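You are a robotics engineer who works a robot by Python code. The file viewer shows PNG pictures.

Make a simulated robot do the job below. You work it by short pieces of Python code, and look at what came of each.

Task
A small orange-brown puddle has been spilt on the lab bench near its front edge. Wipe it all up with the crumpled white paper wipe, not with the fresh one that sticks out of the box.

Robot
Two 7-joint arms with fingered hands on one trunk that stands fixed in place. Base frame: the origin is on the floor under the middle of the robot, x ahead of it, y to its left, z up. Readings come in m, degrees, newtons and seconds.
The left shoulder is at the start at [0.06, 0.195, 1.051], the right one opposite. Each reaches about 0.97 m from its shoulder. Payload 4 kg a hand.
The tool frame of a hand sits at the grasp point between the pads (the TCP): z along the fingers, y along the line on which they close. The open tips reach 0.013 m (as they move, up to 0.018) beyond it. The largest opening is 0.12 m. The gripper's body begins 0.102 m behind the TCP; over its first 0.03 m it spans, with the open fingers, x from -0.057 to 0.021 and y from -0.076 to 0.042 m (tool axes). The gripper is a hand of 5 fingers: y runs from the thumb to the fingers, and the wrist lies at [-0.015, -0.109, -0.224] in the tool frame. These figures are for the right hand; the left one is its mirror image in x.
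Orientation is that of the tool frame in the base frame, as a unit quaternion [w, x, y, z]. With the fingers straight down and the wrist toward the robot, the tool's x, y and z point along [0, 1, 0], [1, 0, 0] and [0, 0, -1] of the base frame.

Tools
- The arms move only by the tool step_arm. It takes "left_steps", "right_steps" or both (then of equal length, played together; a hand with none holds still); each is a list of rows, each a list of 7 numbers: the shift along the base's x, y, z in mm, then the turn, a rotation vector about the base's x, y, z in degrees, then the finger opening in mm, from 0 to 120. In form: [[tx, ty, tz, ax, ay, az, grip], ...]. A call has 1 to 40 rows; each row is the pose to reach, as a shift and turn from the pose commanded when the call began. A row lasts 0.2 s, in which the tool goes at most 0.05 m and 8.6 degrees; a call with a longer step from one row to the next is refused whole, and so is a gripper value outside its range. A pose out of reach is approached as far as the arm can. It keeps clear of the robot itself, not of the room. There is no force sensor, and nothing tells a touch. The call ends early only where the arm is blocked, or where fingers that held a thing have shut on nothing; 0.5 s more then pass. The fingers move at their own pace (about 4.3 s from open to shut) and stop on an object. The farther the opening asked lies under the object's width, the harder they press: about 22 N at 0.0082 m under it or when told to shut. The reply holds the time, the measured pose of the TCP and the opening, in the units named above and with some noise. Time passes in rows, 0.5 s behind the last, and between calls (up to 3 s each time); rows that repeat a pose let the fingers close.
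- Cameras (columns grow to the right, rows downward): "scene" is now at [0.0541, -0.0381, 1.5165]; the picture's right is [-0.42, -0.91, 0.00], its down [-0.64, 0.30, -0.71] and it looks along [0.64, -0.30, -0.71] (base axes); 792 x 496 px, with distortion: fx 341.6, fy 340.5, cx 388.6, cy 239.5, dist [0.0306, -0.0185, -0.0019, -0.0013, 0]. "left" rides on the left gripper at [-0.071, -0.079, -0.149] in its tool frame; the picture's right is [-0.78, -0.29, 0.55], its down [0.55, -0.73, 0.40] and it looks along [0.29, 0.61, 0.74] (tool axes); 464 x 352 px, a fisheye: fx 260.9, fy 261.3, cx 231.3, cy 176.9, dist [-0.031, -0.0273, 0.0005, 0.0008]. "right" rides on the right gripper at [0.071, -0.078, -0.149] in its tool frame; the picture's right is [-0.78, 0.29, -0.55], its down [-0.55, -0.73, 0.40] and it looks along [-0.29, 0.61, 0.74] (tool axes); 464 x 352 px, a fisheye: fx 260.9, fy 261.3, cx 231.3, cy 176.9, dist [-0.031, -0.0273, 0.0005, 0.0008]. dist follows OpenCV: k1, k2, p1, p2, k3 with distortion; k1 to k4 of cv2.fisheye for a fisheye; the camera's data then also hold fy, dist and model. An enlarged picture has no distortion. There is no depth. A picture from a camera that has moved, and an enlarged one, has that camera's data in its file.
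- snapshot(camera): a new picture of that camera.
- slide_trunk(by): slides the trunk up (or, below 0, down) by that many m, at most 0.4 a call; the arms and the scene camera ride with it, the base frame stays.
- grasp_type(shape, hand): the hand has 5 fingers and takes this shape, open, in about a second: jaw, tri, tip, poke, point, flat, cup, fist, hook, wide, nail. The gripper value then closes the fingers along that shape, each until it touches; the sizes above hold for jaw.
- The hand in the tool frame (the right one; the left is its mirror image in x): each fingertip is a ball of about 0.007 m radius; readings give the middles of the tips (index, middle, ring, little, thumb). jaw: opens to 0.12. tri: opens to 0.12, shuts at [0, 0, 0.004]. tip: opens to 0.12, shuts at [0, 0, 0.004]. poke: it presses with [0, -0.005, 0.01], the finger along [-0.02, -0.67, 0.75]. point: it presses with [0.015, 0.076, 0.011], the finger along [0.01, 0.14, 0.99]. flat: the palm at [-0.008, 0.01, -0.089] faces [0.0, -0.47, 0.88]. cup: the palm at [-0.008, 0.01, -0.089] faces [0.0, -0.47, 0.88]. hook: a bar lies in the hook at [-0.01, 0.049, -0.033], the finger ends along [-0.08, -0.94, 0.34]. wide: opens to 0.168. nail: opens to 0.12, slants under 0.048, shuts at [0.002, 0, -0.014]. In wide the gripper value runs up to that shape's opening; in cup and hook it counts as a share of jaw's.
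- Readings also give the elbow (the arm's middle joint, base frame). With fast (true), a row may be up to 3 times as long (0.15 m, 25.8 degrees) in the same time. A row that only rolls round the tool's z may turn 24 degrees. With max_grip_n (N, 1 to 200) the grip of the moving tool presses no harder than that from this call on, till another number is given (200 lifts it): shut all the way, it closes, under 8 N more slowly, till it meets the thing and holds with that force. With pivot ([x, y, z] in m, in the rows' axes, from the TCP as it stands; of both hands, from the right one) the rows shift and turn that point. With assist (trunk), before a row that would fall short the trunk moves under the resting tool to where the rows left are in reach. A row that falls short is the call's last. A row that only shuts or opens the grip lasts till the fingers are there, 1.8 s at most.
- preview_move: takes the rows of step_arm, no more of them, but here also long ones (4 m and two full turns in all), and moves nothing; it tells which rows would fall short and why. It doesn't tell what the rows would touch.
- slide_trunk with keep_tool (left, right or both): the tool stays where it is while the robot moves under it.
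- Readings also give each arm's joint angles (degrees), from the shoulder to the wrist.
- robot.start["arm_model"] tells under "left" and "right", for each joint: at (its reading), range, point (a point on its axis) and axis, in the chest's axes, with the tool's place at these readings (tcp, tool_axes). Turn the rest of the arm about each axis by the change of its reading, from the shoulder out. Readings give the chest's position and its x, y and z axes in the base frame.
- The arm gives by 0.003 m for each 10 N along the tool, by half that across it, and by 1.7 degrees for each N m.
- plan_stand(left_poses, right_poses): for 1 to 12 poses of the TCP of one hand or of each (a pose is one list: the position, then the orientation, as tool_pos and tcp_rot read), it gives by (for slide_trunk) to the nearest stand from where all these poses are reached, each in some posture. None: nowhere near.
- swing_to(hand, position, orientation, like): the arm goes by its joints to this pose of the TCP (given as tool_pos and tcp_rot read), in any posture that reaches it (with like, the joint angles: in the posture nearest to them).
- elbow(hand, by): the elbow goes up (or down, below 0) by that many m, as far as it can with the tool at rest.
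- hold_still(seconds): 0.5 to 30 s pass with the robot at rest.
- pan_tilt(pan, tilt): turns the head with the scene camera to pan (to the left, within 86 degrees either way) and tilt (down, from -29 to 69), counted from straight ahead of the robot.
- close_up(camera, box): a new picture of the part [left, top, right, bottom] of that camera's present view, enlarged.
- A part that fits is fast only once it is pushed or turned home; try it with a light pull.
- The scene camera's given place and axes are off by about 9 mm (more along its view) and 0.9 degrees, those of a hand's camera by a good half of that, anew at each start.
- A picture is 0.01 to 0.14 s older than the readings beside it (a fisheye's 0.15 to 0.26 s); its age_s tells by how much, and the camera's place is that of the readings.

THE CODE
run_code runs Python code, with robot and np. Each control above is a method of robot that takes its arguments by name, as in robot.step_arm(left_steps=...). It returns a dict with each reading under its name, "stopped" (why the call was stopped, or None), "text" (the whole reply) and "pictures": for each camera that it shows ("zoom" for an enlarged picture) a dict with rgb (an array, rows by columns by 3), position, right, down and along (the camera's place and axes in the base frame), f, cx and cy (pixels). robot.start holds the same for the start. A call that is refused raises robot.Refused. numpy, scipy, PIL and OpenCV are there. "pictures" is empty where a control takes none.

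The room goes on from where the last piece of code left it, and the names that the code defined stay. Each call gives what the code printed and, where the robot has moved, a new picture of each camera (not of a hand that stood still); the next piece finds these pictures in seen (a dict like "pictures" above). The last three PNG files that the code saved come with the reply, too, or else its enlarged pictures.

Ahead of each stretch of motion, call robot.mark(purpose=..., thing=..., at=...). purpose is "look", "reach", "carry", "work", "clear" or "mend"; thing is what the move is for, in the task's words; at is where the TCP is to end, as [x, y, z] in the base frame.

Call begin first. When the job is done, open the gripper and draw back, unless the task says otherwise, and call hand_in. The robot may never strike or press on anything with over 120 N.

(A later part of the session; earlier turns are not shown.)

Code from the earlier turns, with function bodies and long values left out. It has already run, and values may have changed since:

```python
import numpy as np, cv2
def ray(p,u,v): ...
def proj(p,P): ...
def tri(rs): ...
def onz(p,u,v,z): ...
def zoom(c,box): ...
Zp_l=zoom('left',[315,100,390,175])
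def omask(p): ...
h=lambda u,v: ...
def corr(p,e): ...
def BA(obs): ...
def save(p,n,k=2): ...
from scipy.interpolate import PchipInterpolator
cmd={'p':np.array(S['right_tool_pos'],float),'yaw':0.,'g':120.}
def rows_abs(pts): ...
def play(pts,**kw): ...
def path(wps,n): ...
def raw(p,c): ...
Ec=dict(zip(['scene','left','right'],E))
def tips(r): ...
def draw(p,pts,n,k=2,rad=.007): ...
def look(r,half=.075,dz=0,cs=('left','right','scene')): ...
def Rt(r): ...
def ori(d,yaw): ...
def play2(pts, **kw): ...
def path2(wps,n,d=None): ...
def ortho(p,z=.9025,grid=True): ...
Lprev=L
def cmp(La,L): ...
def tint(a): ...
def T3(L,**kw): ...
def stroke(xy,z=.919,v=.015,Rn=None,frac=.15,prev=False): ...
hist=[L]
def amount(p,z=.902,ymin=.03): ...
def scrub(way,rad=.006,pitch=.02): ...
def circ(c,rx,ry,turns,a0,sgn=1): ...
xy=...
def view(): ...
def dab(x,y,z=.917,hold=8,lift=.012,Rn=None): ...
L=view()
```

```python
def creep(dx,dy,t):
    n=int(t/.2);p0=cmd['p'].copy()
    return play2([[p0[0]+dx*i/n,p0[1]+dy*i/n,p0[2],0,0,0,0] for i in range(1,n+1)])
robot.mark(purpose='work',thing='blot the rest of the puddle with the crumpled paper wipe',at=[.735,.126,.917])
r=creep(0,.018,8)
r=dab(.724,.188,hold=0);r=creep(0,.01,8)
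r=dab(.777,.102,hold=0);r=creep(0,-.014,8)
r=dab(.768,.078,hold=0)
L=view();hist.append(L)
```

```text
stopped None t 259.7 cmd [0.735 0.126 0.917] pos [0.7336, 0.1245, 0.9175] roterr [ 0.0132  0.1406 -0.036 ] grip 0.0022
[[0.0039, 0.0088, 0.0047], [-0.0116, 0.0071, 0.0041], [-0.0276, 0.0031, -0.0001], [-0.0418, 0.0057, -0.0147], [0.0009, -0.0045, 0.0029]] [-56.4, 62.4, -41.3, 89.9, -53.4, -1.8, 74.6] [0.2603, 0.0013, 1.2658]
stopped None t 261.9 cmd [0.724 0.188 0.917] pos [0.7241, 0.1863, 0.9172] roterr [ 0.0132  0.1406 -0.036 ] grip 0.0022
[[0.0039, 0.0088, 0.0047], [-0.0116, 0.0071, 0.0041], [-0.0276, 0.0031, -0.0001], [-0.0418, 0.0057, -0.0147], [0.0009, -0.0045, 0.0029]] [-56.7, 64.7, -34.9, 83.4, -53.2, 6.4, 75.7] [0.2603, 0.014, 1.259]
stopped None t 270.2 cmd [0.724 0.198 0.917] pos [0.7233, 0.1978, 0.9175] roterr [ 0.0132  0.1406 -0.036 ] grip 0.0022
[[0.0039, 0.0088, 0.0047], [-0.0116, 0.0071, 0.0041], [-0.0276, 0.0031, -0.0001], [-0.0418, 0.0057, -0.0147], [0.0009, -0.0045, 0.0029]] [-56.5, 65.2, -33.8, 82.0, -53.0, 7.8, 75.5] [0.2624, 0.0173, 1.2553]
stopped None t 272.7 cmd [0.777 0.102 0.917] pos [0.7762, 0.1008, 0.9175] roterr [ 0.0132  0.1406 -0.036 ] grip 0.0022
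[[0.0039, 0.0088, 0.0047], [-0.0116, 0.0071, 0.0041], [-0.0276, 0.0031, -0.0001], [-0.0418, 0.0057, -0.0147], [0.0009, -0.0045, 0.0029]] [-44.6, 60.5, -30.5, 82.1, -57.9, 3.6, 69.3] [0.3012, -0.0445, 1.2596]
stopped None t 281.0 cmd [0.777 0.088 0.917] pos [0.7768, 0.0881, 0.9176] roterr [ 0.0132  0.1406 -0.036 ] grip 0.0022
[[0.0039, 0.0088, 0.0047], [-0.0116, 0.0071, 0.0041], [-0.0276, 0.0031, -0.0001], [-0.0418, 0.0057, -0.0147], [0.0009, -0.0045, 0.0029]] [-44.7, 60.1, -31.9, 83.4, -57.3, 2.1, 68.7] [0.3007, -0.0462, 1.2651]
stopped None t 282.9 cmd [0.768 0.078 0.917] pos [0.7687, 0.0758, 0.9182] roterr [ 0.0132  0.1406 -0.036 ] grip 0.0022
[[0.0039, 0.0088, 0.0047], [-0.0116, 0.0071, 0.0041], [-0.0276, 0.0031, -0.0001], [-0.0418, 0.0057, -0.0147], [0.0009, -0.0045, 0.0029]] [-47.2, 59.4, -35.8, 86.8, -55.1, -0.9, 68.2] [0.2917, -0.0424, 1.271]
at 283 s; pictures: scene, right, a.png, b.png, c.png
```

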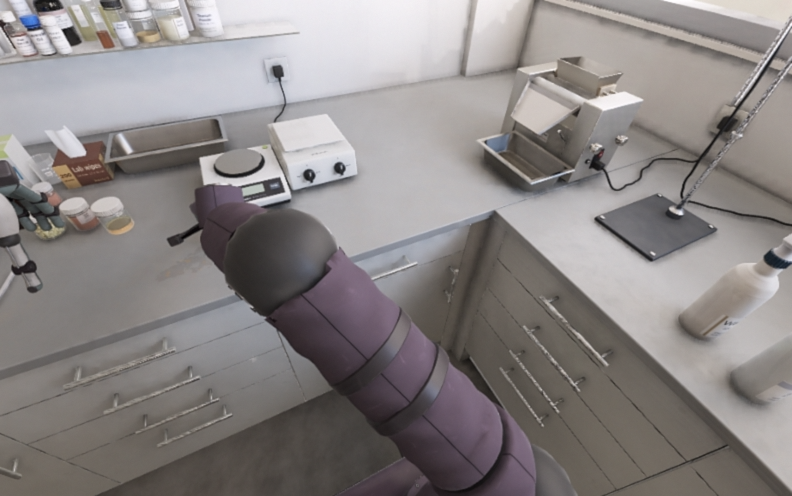

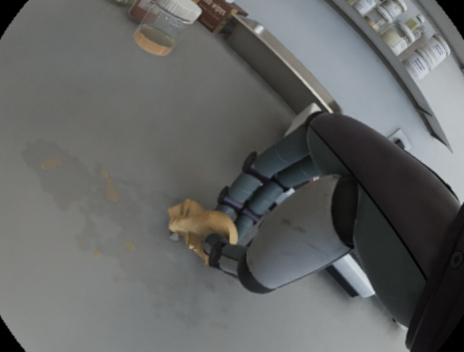

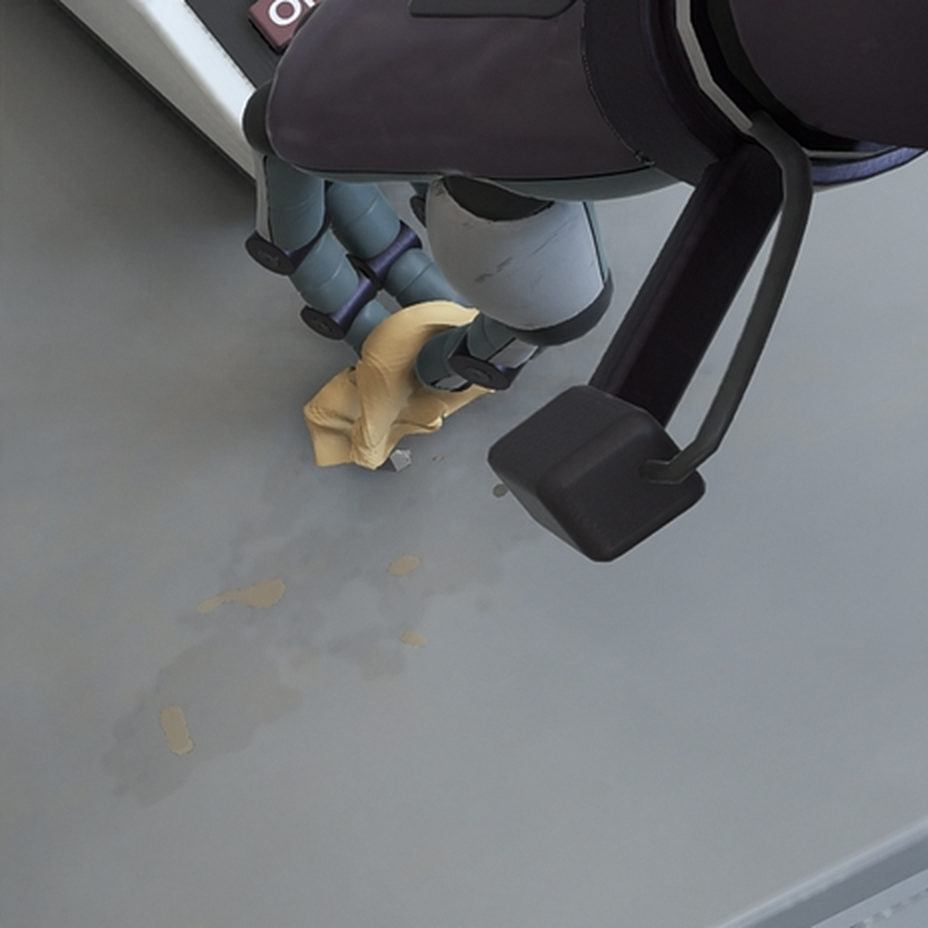

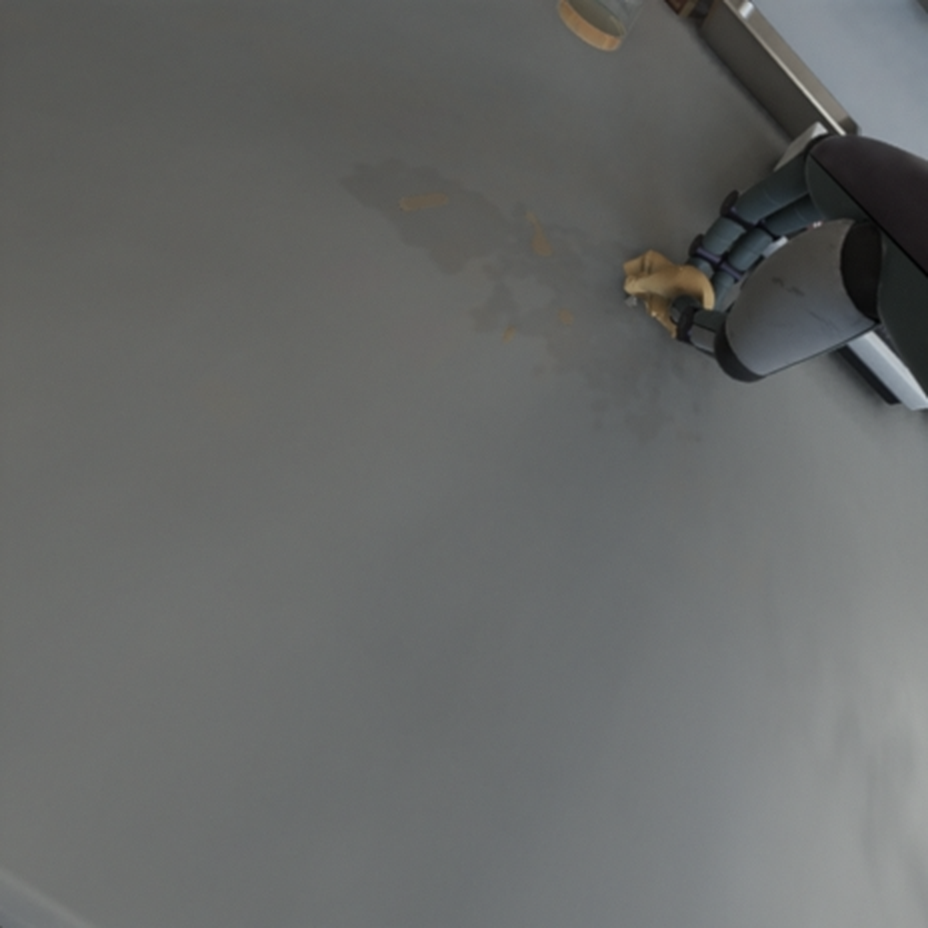

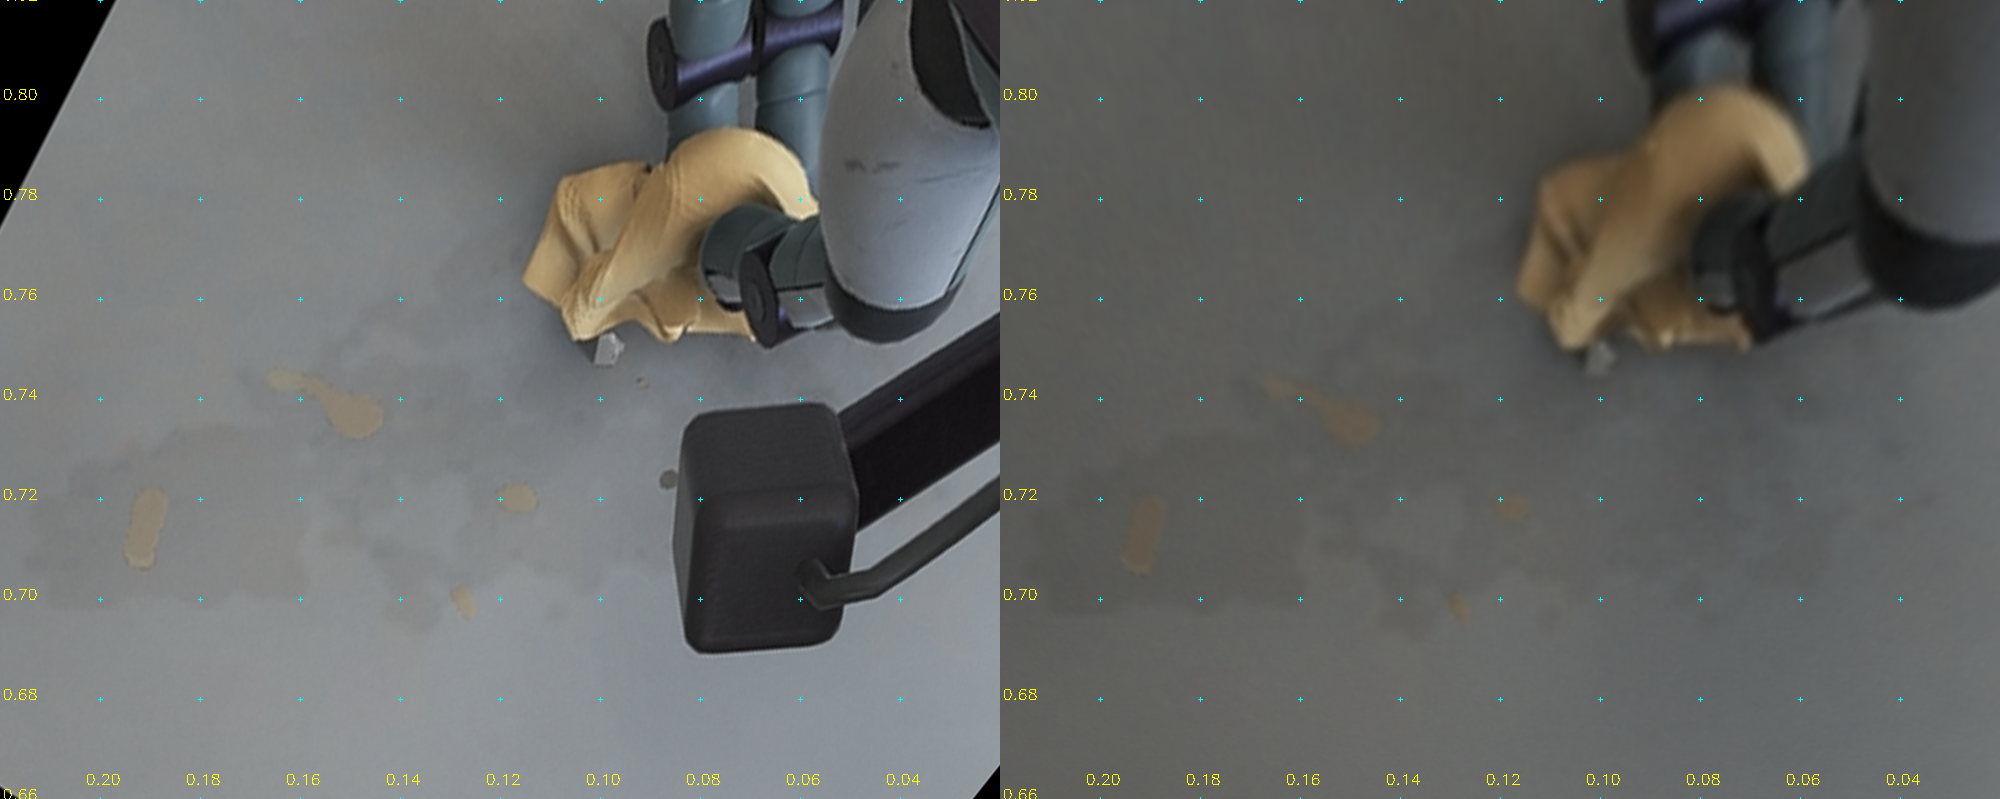

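```python
r=robot.hold_still(seconds=5)
r=stroke([(.766,.088),(.757,.12),(.745,.15),(.729,.18),(.722,.198),(.716,.18),(.716,.13),(.722,.09),(.726,.04),(.735,.01)],z=.919,v=.013,Rn=ori((.08,-.26,.96),16),frac=.06,prev=True)
L=view();hist.append(L);print(amount(L['left'],ymin=.065))
```

```text
every row is in reach
right fingertips at the last pose, as now bent (base frame): [[0.742, 0.016, 0.917], [0.744, 0.001, 0.918], [0.744, -0.017, 0.922], [0.745, -0.03, 0.938], [0.73, 0.009, 0.915]]
stopped None t 294.6 cmd [0.7434 0.1533 0.919 ] pos [0.7436, 0.152, 0.9193] roterr [-0.2339  0.2303  0.1346] grip 0.0022
[[0.0046, 0.01, 0.0048], [-0.0116, 0.0071, 0.0041], [-0.0276, 0.0031, -0.0001], [-0.0418, 0.0057, -0.0147], [0.0009, -0.0045, 0.0029]] [-59.0, 67.5, -43.0, 84.4, -46.6, 1.3, 70.8] [0.2565, 0.0251, 1.2495]
stopped None t 301.3 cmd [0.716  0.1685 0.919 ] pos [0.7151, 0.1661, 0.92] roterr [-0.2339  0.2303  0.1346] grip 0.0022
[[0.0046, 0.01, 0.0048], [-0.0116, 0.0071, 0.0041], [-0.0276, 0.0031, -0.0001], [-0.0418, 0.0057, -0.0147], [0.0009, -0.0045, 0.0029]] [-64.8, 68.4, -46.3, 88.3, -42.7, 0.1, 71.4] [0.2272, 0.0444, 1.2502]
stopped None t 308.1 cmd [0.7222 0.0881 0.919 ] pos [0.7206, 0.0878, 0.9199] roterr [-0.2339  0.2303  0.1346] grip 0.0022
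[[0.0046, 0.01, 0.0048], [-0.0116, 0.0071, 0.0041], [-0.0276, 0.0031, -0.0001], [-0.0418, 0.0057, -0.0147], [0.0009, -0.0045, 0.0029]] [-64.9, 66.9, -54.6, 97.8, -45.0, -11.6, 72.2] [0.228, 0.0342, 1.2589]
stopped None t 314.5 cmd [0.735 0.01  0.919] pos [0.7328, 0.009, 0.9185] roterr [-0.1432  0.162   0.1474] grip 0.002
[[0.0046, 0.01, 0.0048], [-0.0116, 0.0071, 0.0041], [-0.0276, 0.0031, -0.0001], [-0.0418, 0.0057, -0.0147], [0.0009, -0.0045, 0.0029]] [-60.6, 64.5, -58.3, 101.9, -46.3, -19.2, 68.2] [0.2492, 0.0122, 1.2703]
(np.float64(870.84), np.float32(316.47232), array([0.3052, 0.3647, 0.4279]))
at 314 s; pictures: scene, right, a.png, b.png, c.png
```

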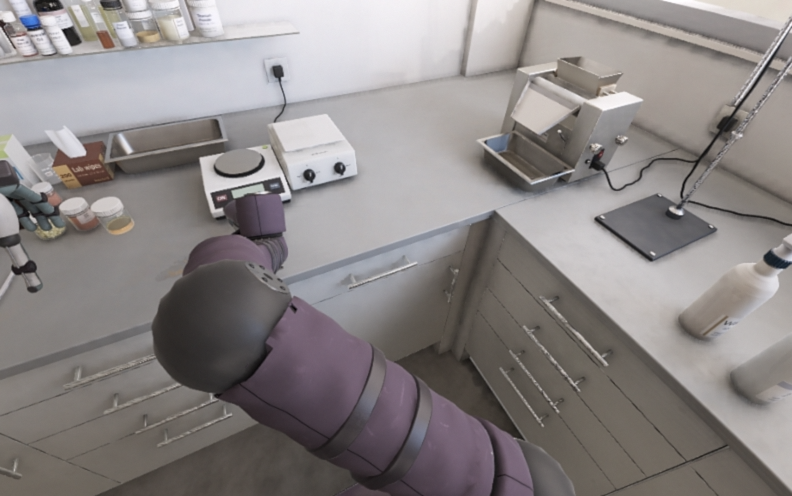

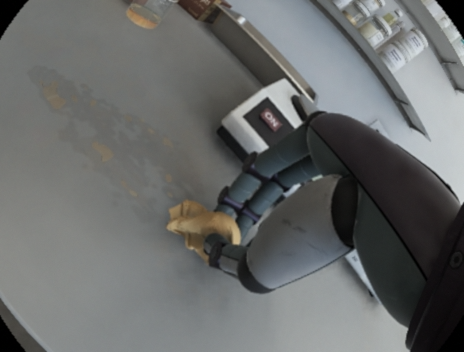

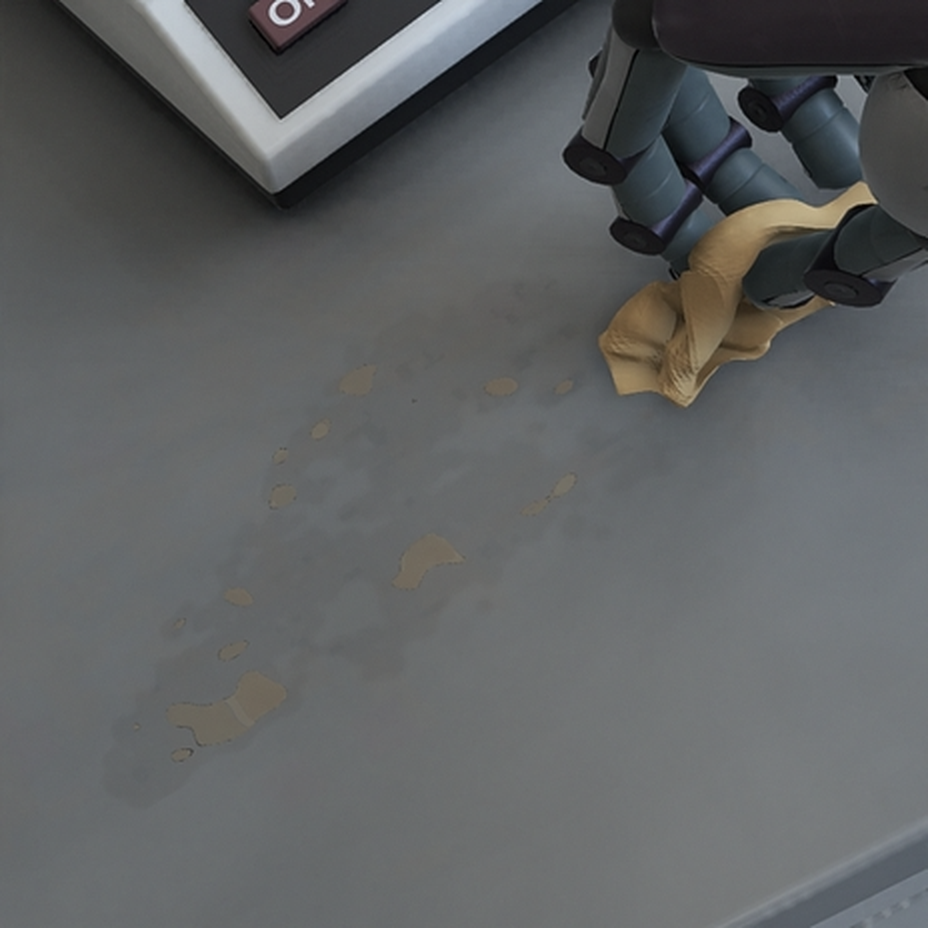

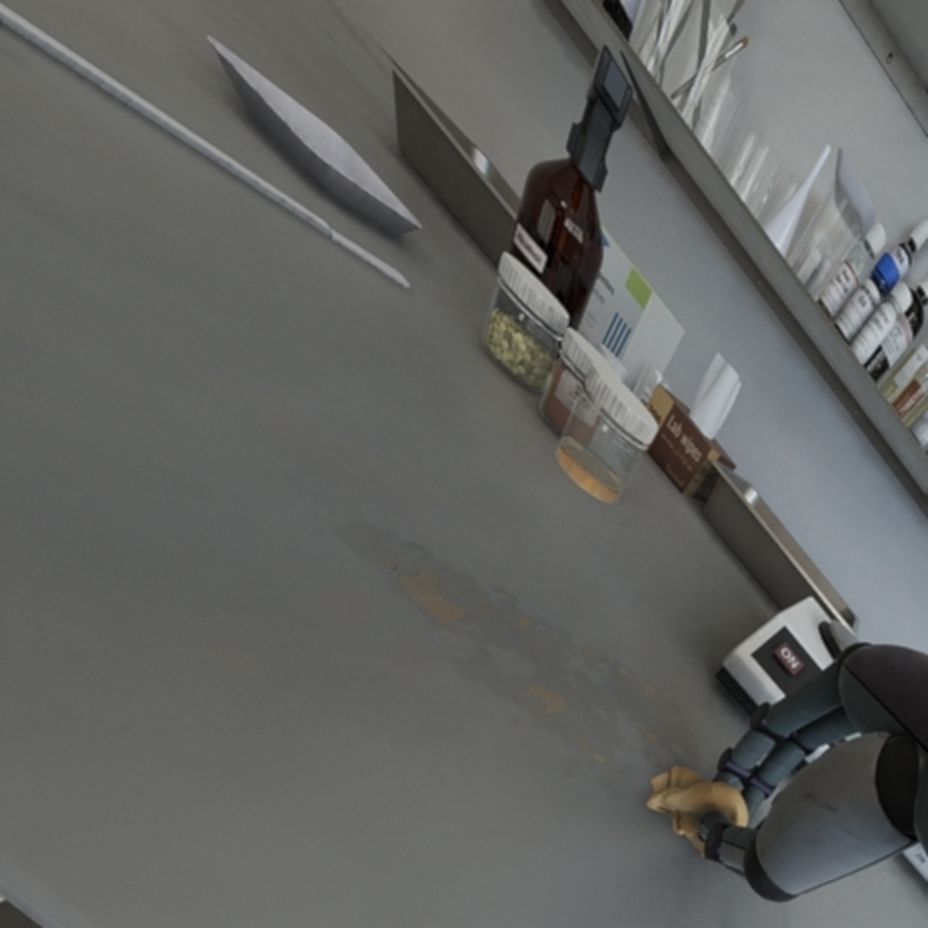

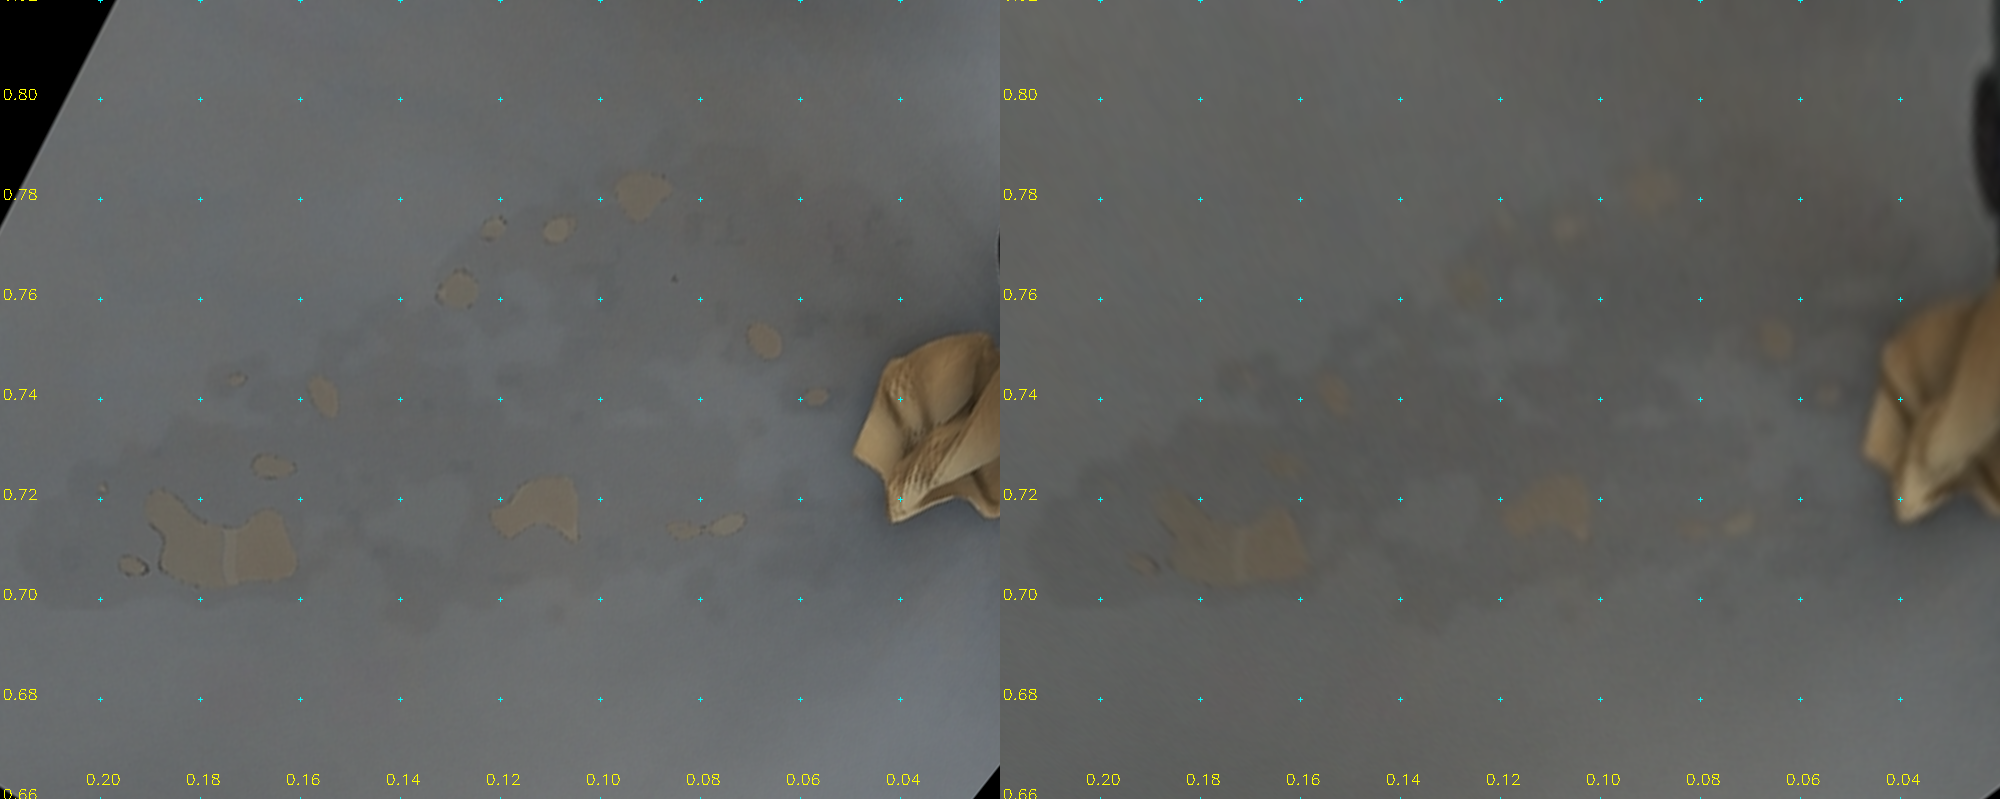

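```python
def enh(p,z=.902,g=5):
    a=ortho(p,z,False).astype(np.float32);a=cv2.GaussianBlur(a,(0,0),2.5)
    val=(a.sum(2)>200)&(abs(a[...,0]-a[...,2])<14)
    yy,xx=np.mgrid[:a.shape[0],:a.shape[1]]/1000.
    med=np.median(a[val],0);val&=abs(a[...,1]/med[1]-1)<.25
    Bm=np.stack([xx**i*yy**j for i in range(4) for j in range(4-i)],-1)
    co=np.linalg.lstsq(Bm[val][::50],a[val][::50],rcond=None)[0]
    o=np.clip(128+128*g*(a/(Bm@co)-1),0,255).astype(np.uint8)
    return o
ims=[cv2.resize(enh(p),None,fx=.6,fy=.6) for p in [corr(Zp_l,Ec['left']),Lprev['left']]+[hh['left'] for hh in hist]]
print(len(ims))
save(np.vstack([np.hstack(ims[0:3]),np.hstack(ims[3:6])]),'a',1);save(np.vstack([np.hstack(ims[6:8]),np.hstack(ims[8:10])]),'b',1)
A=corr(zoom('right',[25,60,135,175]),Ec['right']);save(A,'c')
```

```text
10
at 314 s; pictures: a.png, b.png, c.png
```

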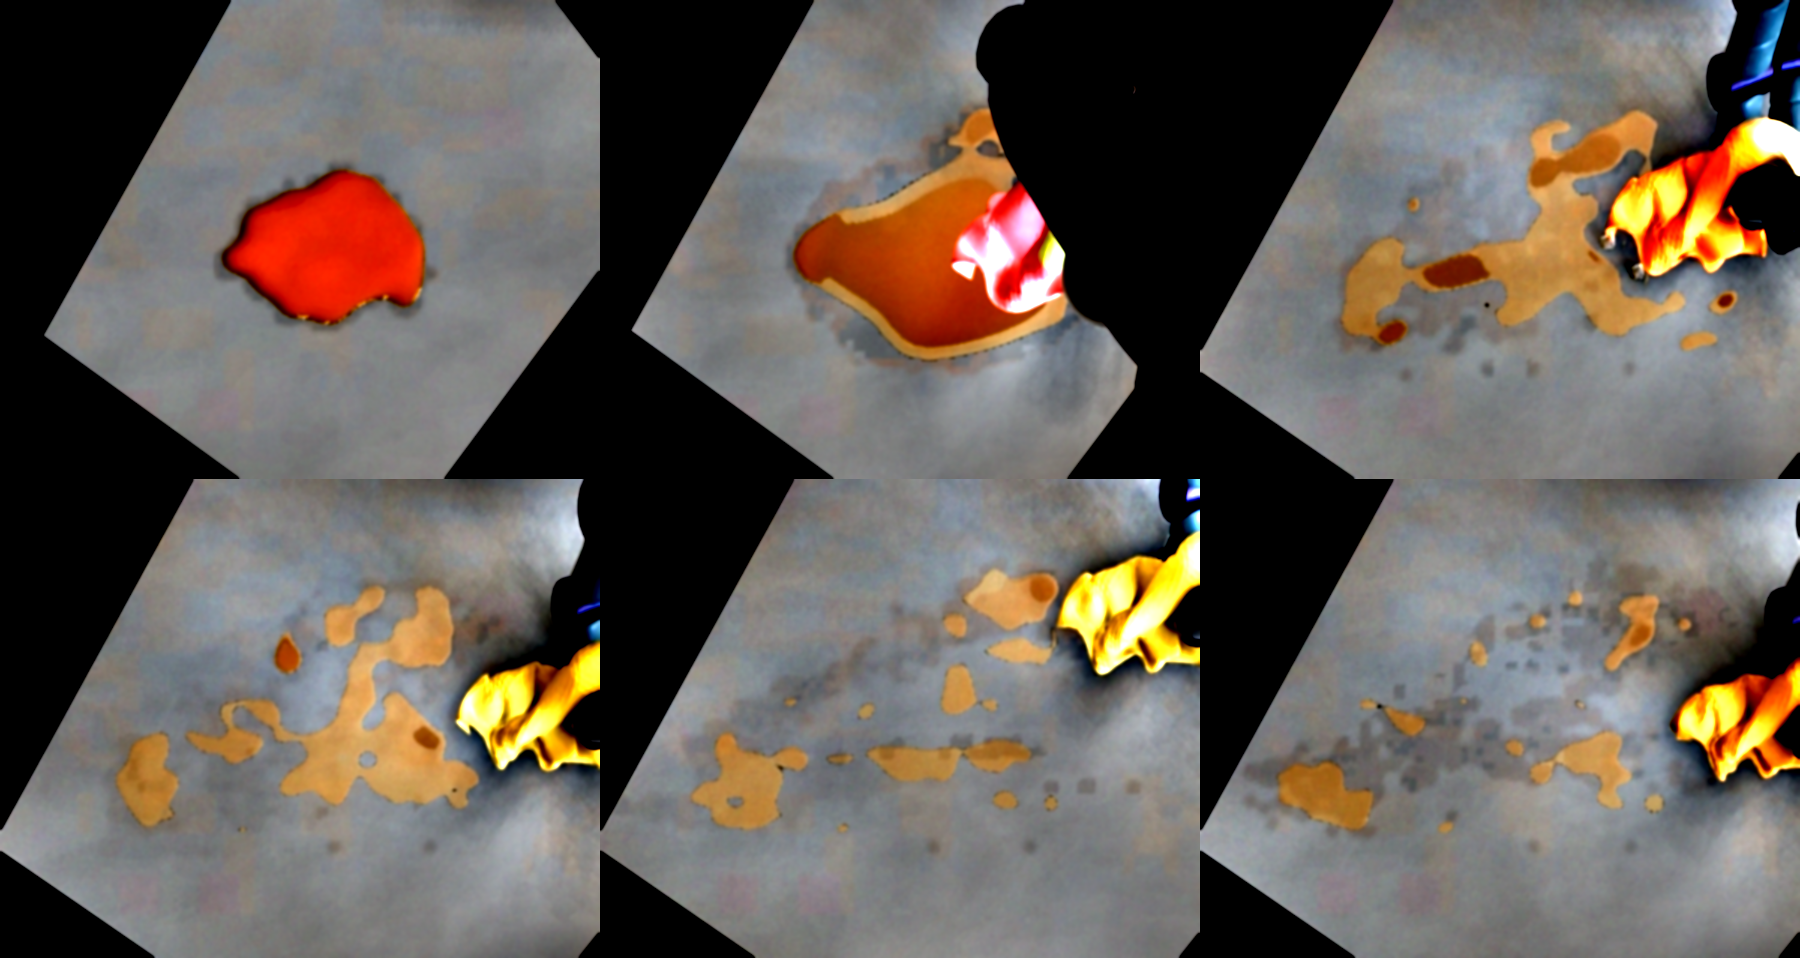

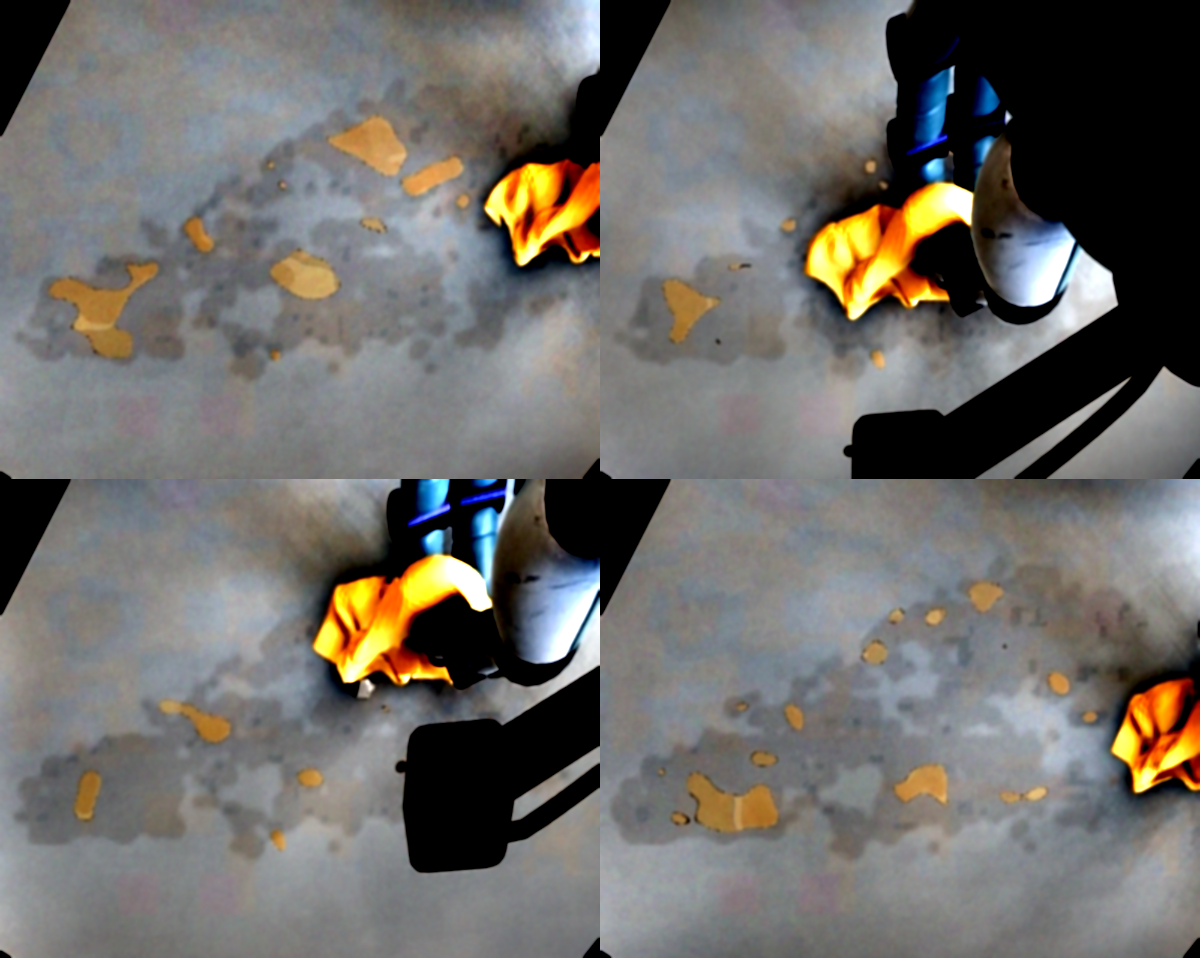

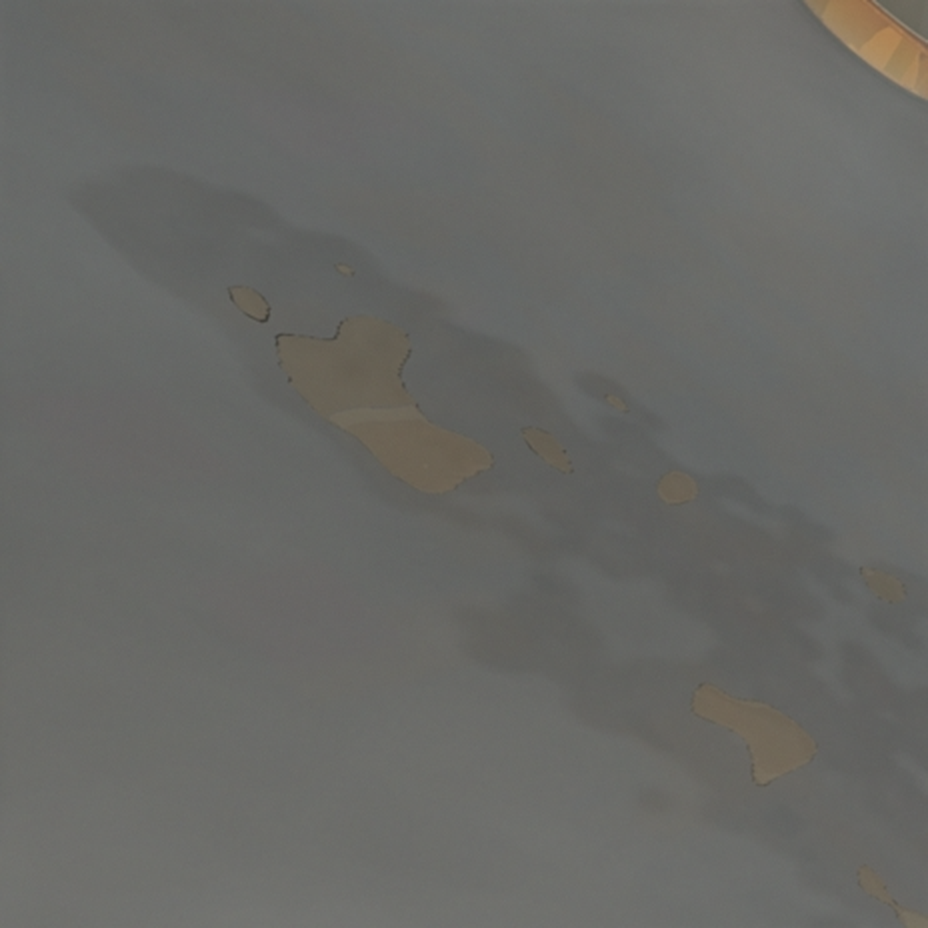

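```python
r=dab(.724,.078,z=.9165,hold=8,Rn=ori((.04,-.23,.97),16))
r=dab(.726,.111,z=.9165,hold=12)
L=view();hist.append(L)
save(np.hstack([enh(hist[-2]['left']),enh(L['left'])]),'b',1)
```

```text
stopped None t 317.0 cmd [0.724  0.078  0.9165] pos [0.7215, 0.0765, 0.9178] roterr [-0.0507  0.1972 -0.2049] grip 0.002
[[0.0046, 0.01, 0.0048], [-0.0116, 0.0071, 0.0041], [-0.0276, 0.0031, -0.0001], [-0.0418, 0.0057, -0.0147], [0.0009, -0.0045, 0.0029]] [-61.5, 63.4, -51.9, 98.2, -51.7, -11.6, 75.9] [0.2435, 0.0145, 1.2717]
stopped None t 327.1 cmd [0.726  0.111  0.9165] pos [0.7269, 0.1096, 0.9175] roterr [-0.0507  0.1972 -0.2049] grip 0.002
[[0.0046, 0.01, 0.0048], [-0.0116, 0.0071, 0.0041], [-0.0276, 0.0031, -0.0001], [-0.0418, 0.0057, -0.0147], [0.0009, -0.0045, 0.0029]] [-60.1, 63.6, -47.2, 93.6, -53.6, -6.3, 77.5] [0.2451, 0.0146, 1.2705]
at 339 s; pictures: scene, right, a.png, c.png, b.png
```

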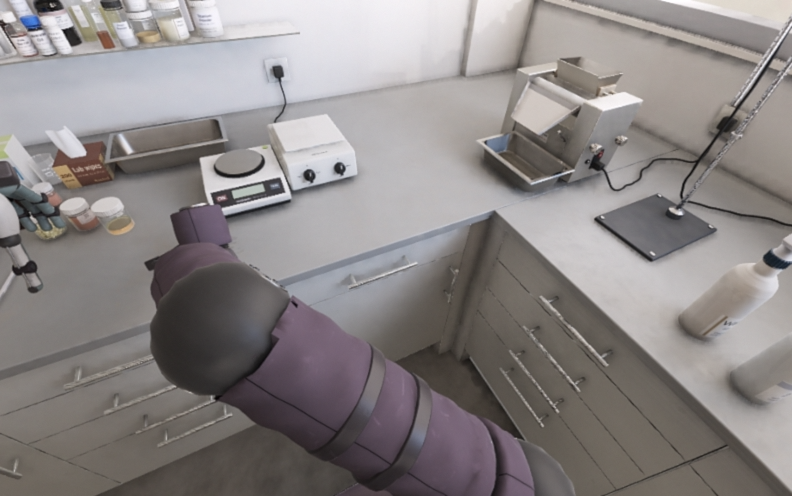

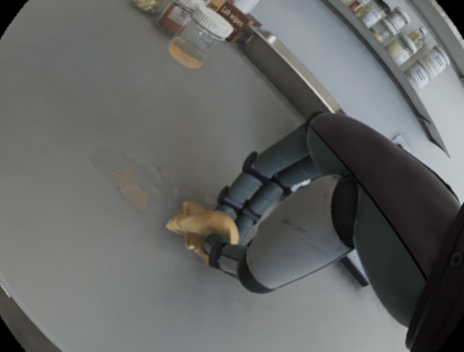

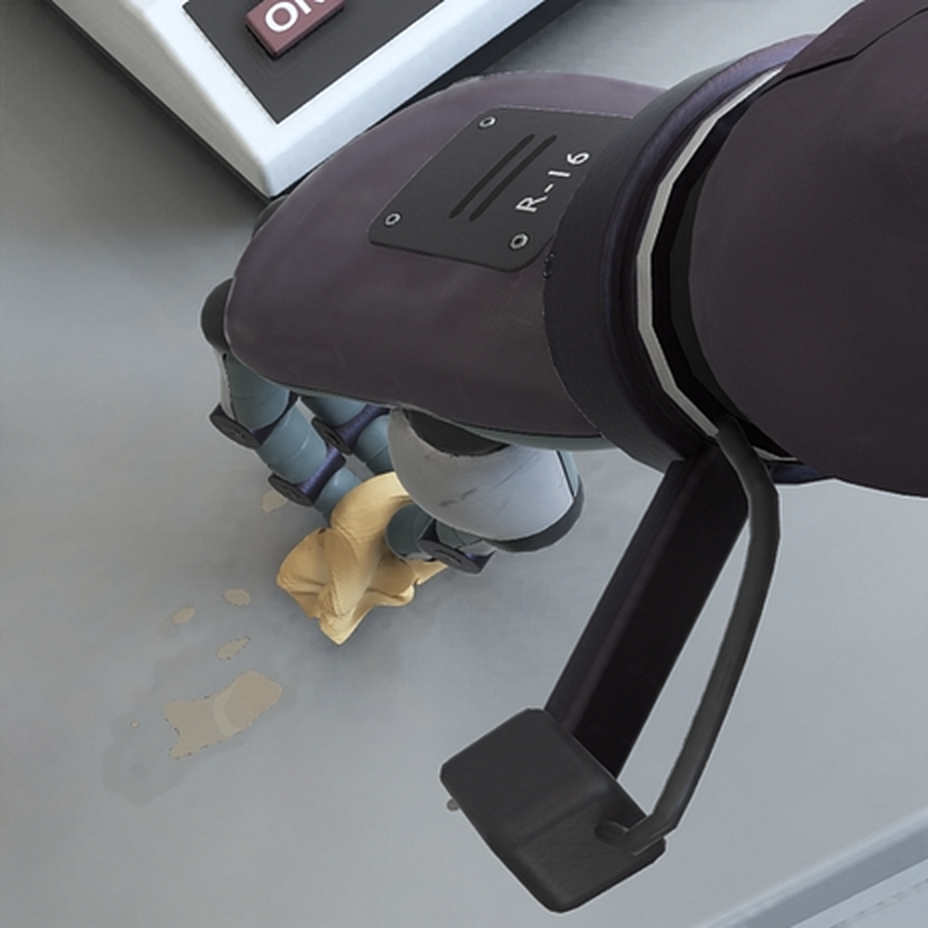

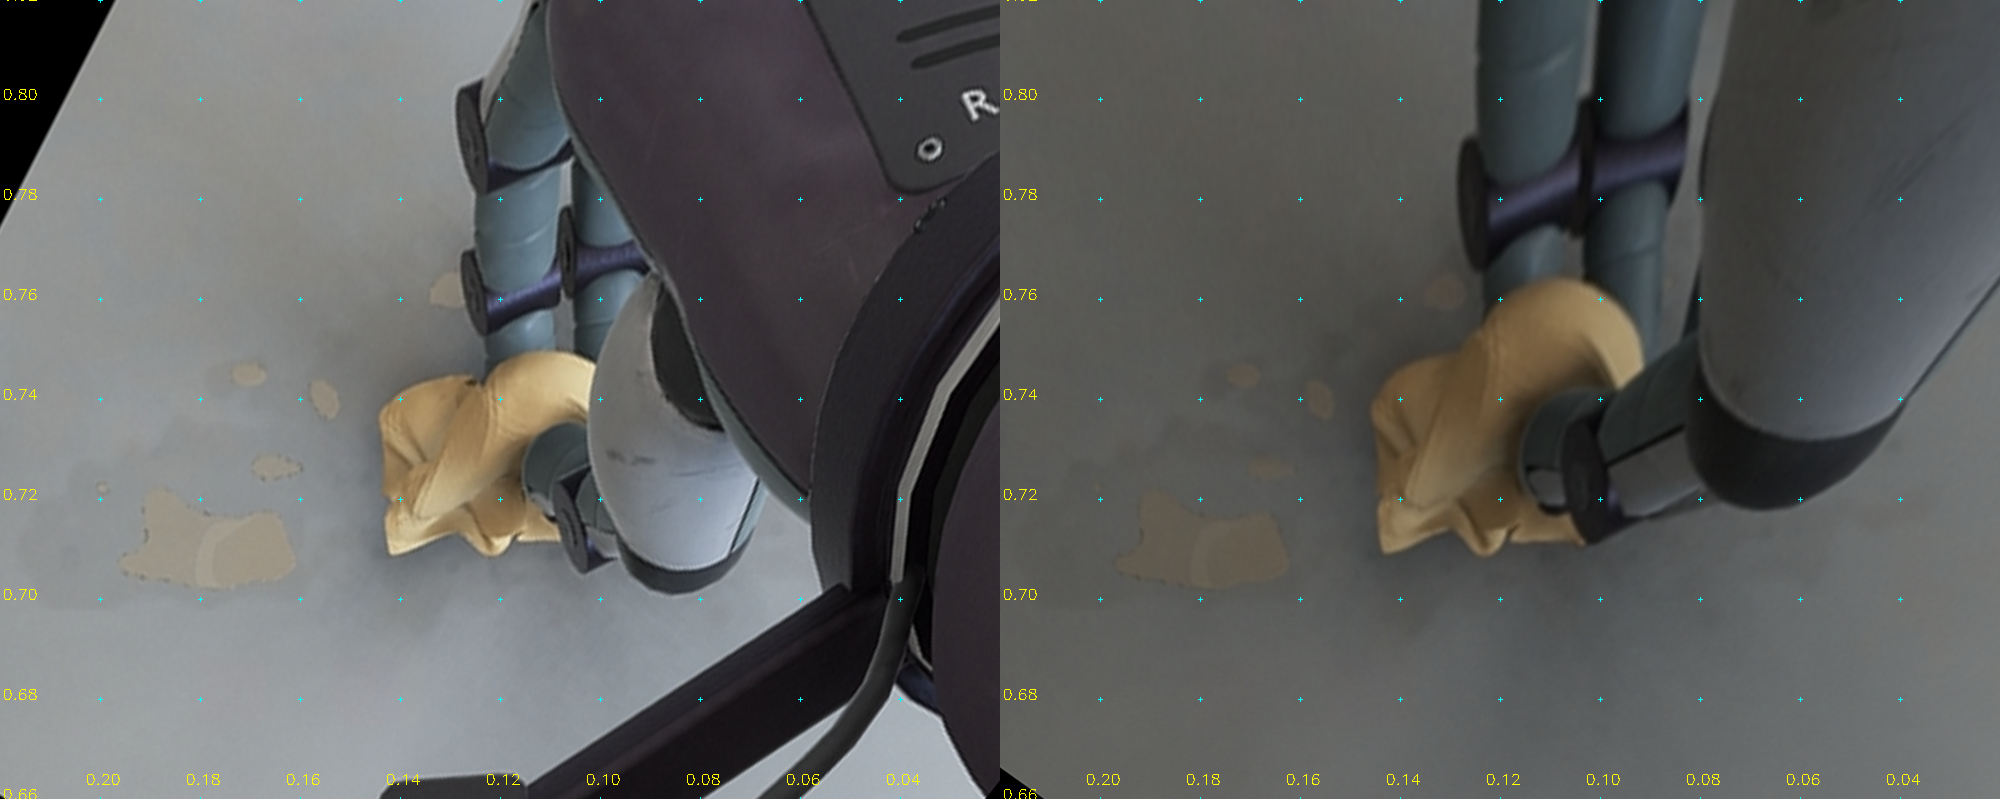

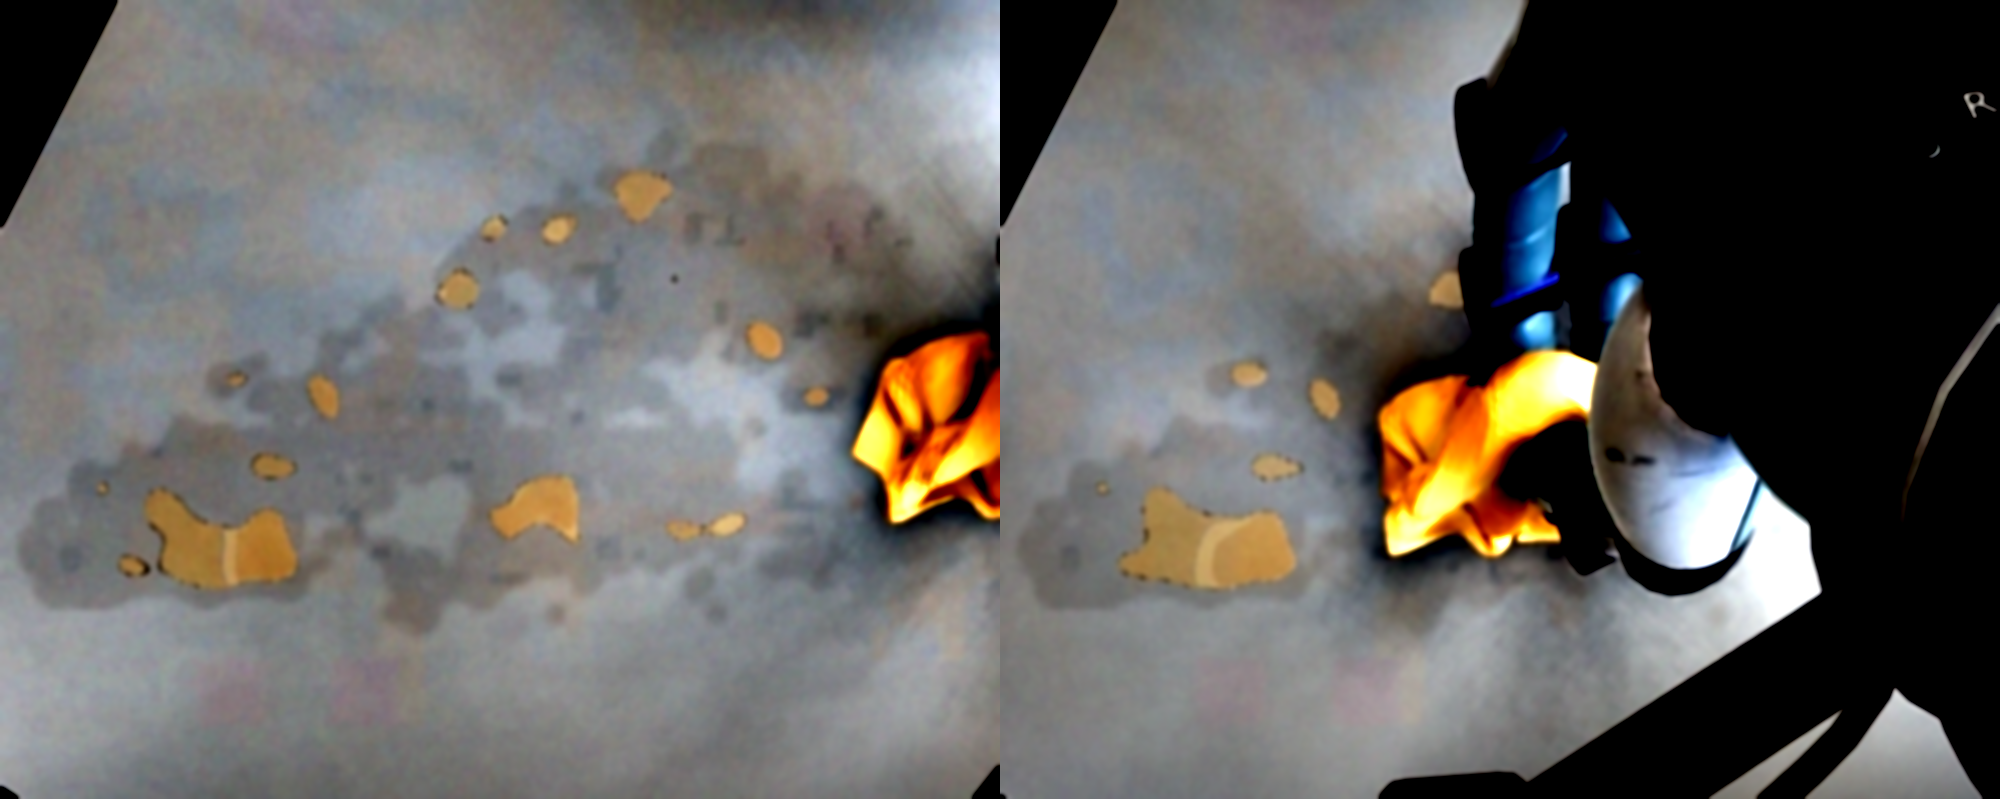

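```python
def dab(x,y,z=.9165,hold=8,lift=.016,Rn=None):
    p0=cmd['p'].copy();p1=np.array([x,y,z]);dist=np.linalg.norm((p1-p0)[:2]);n=int(np.clip(8+dist/.022,8,20))
    rv=np.zeros(3) if Rn is None else (Rn*cmd['R'].inv()).as_rotvec(degrees=True)
    pts=[]
    for i in range(1,n+1):
        s=i/n;k=np.clip((s-.14)/.68,0,1);k=k*k*(3-2*k)
        p=p0+(p1-p0)*k;p[2]+=lift*min(1,np.sin(np.pi*s)*1.3)
        pts.append([*p,*(rv*k),0])
    robot.mark(purpose='work',thing='blot the rest of the puddle with the crumpled paper wipe',at=[x,y,z])
    r=play2(pts)
    if hold: r=robot.hold_still(seconds=hold)
    return r
r=dab(.719,.168,hold=12)
r=dab(.720,.188,hold=12)
r=dab(.744,.160,hold=10)
r=dab(.776,.117,hold=10)
r=dab(.786,.090,hold=8)
L=view();hist.append(L)
save(np.hstack([enh(hist[-3]['left']),enh(L['left'])]),'b',1)
```

```text
stopped None t 341.5 cmd [0.719  0.168  0.9165] pos [0.7184, 0.1661, 0.9171] roterr [-0.0698  0.1978 -0.0455] grip 0.002
[[0.0046, 0.01, 0.0048], [-0.0116, 0.0071, 0.0041], [-0.0276, 0.0031, -0.0001], [-0.0418, 0.0057, -0.0147], [0.0009, -0.0045, 0.0029]] [-60.1, 64.8, -41.1, 88.3, -54.2, 1.3, 79.1] [0.2481, 0.0198, 1.2617]
stopped None t 355.5 cmd [0.72   0.188  0.9165] pos [0.7182, 0.188, 0.9169] roterr [-0.0698  0.1978 -0.0455] grip 0.0022
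[[0.0046, 0.01, 0.0048], [-0.0116, 0.0071, 0.0041], [-0.0276, 0.0031, -0.0001], [-0.0418, 0.0057, -0.0147], [0.0009, -0.0045, 0.0029]] [-59.1, 65.4, -37.9, 85.2, -54.3, 4.8, 78.7] [0.2524, 0.0217, 1.2586]
stopped None t 369.8 cmd [0.744  0.16   0.9165] pos [0.742, 0.1584, 0.9176] roterr [-0.0507  0.1972 -0.2049] grip 0.0022
[[0.0046, 0.01, 0.0048], [-0.0116, 0.0071, 0.0041], [-0.0276, 0.0031, -0.0001], [-0.0418, 0.0057, -0.0147], [0.0009, -0.0045, 0.0029]] [-54.0, 64.2, -35.6, 83.3, -54.9, 4.6, 74.9] [0.273, 0.0021, 1.2585]
stopped None t 382.4 cmd [0.776  0.117  0.9165] pos [0.7748, 0.1158, 0.918] roterr [ 0.0994  0.2293 -0.1172] grip 0.0022
[[0.0046, 0.01, 0.0048], [-0.0116, 0.0071, 0.0041], [-0.0276, 0.0031, -0.0001], [-0.0418, 0.0057, -0.0147], [0.0009, -0.0045, 0.0029]] [-46.3, 62.2, -31.3, 80.8, -57.2, 4.7, 70.3] [0.3014, -0.0333, 1.2551]
stopped None t 394.8 cmd [0.786  0.09   0.9165] pos [0.7868, 0.0894, 0.9165] roterr [-0.1382  0.1069 -0.0547] grip 0.0022
[[0.0046, 0.01, 0.0048], [-0.0116, 0.0071, 0.0041], [-0.0276, 0.0031, -0.0001], [-0.0418, 0.0057, -0.0147], [0.0009, -0.0045, 0.0029]] [-43.5, 61.0, -30.5, 80.8, -55.5, 3.7, 65.9] [0.3116, -0.0459, 1.2572]
at 403 s; pictures: scene, right, a.png, c.png, b.png
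```

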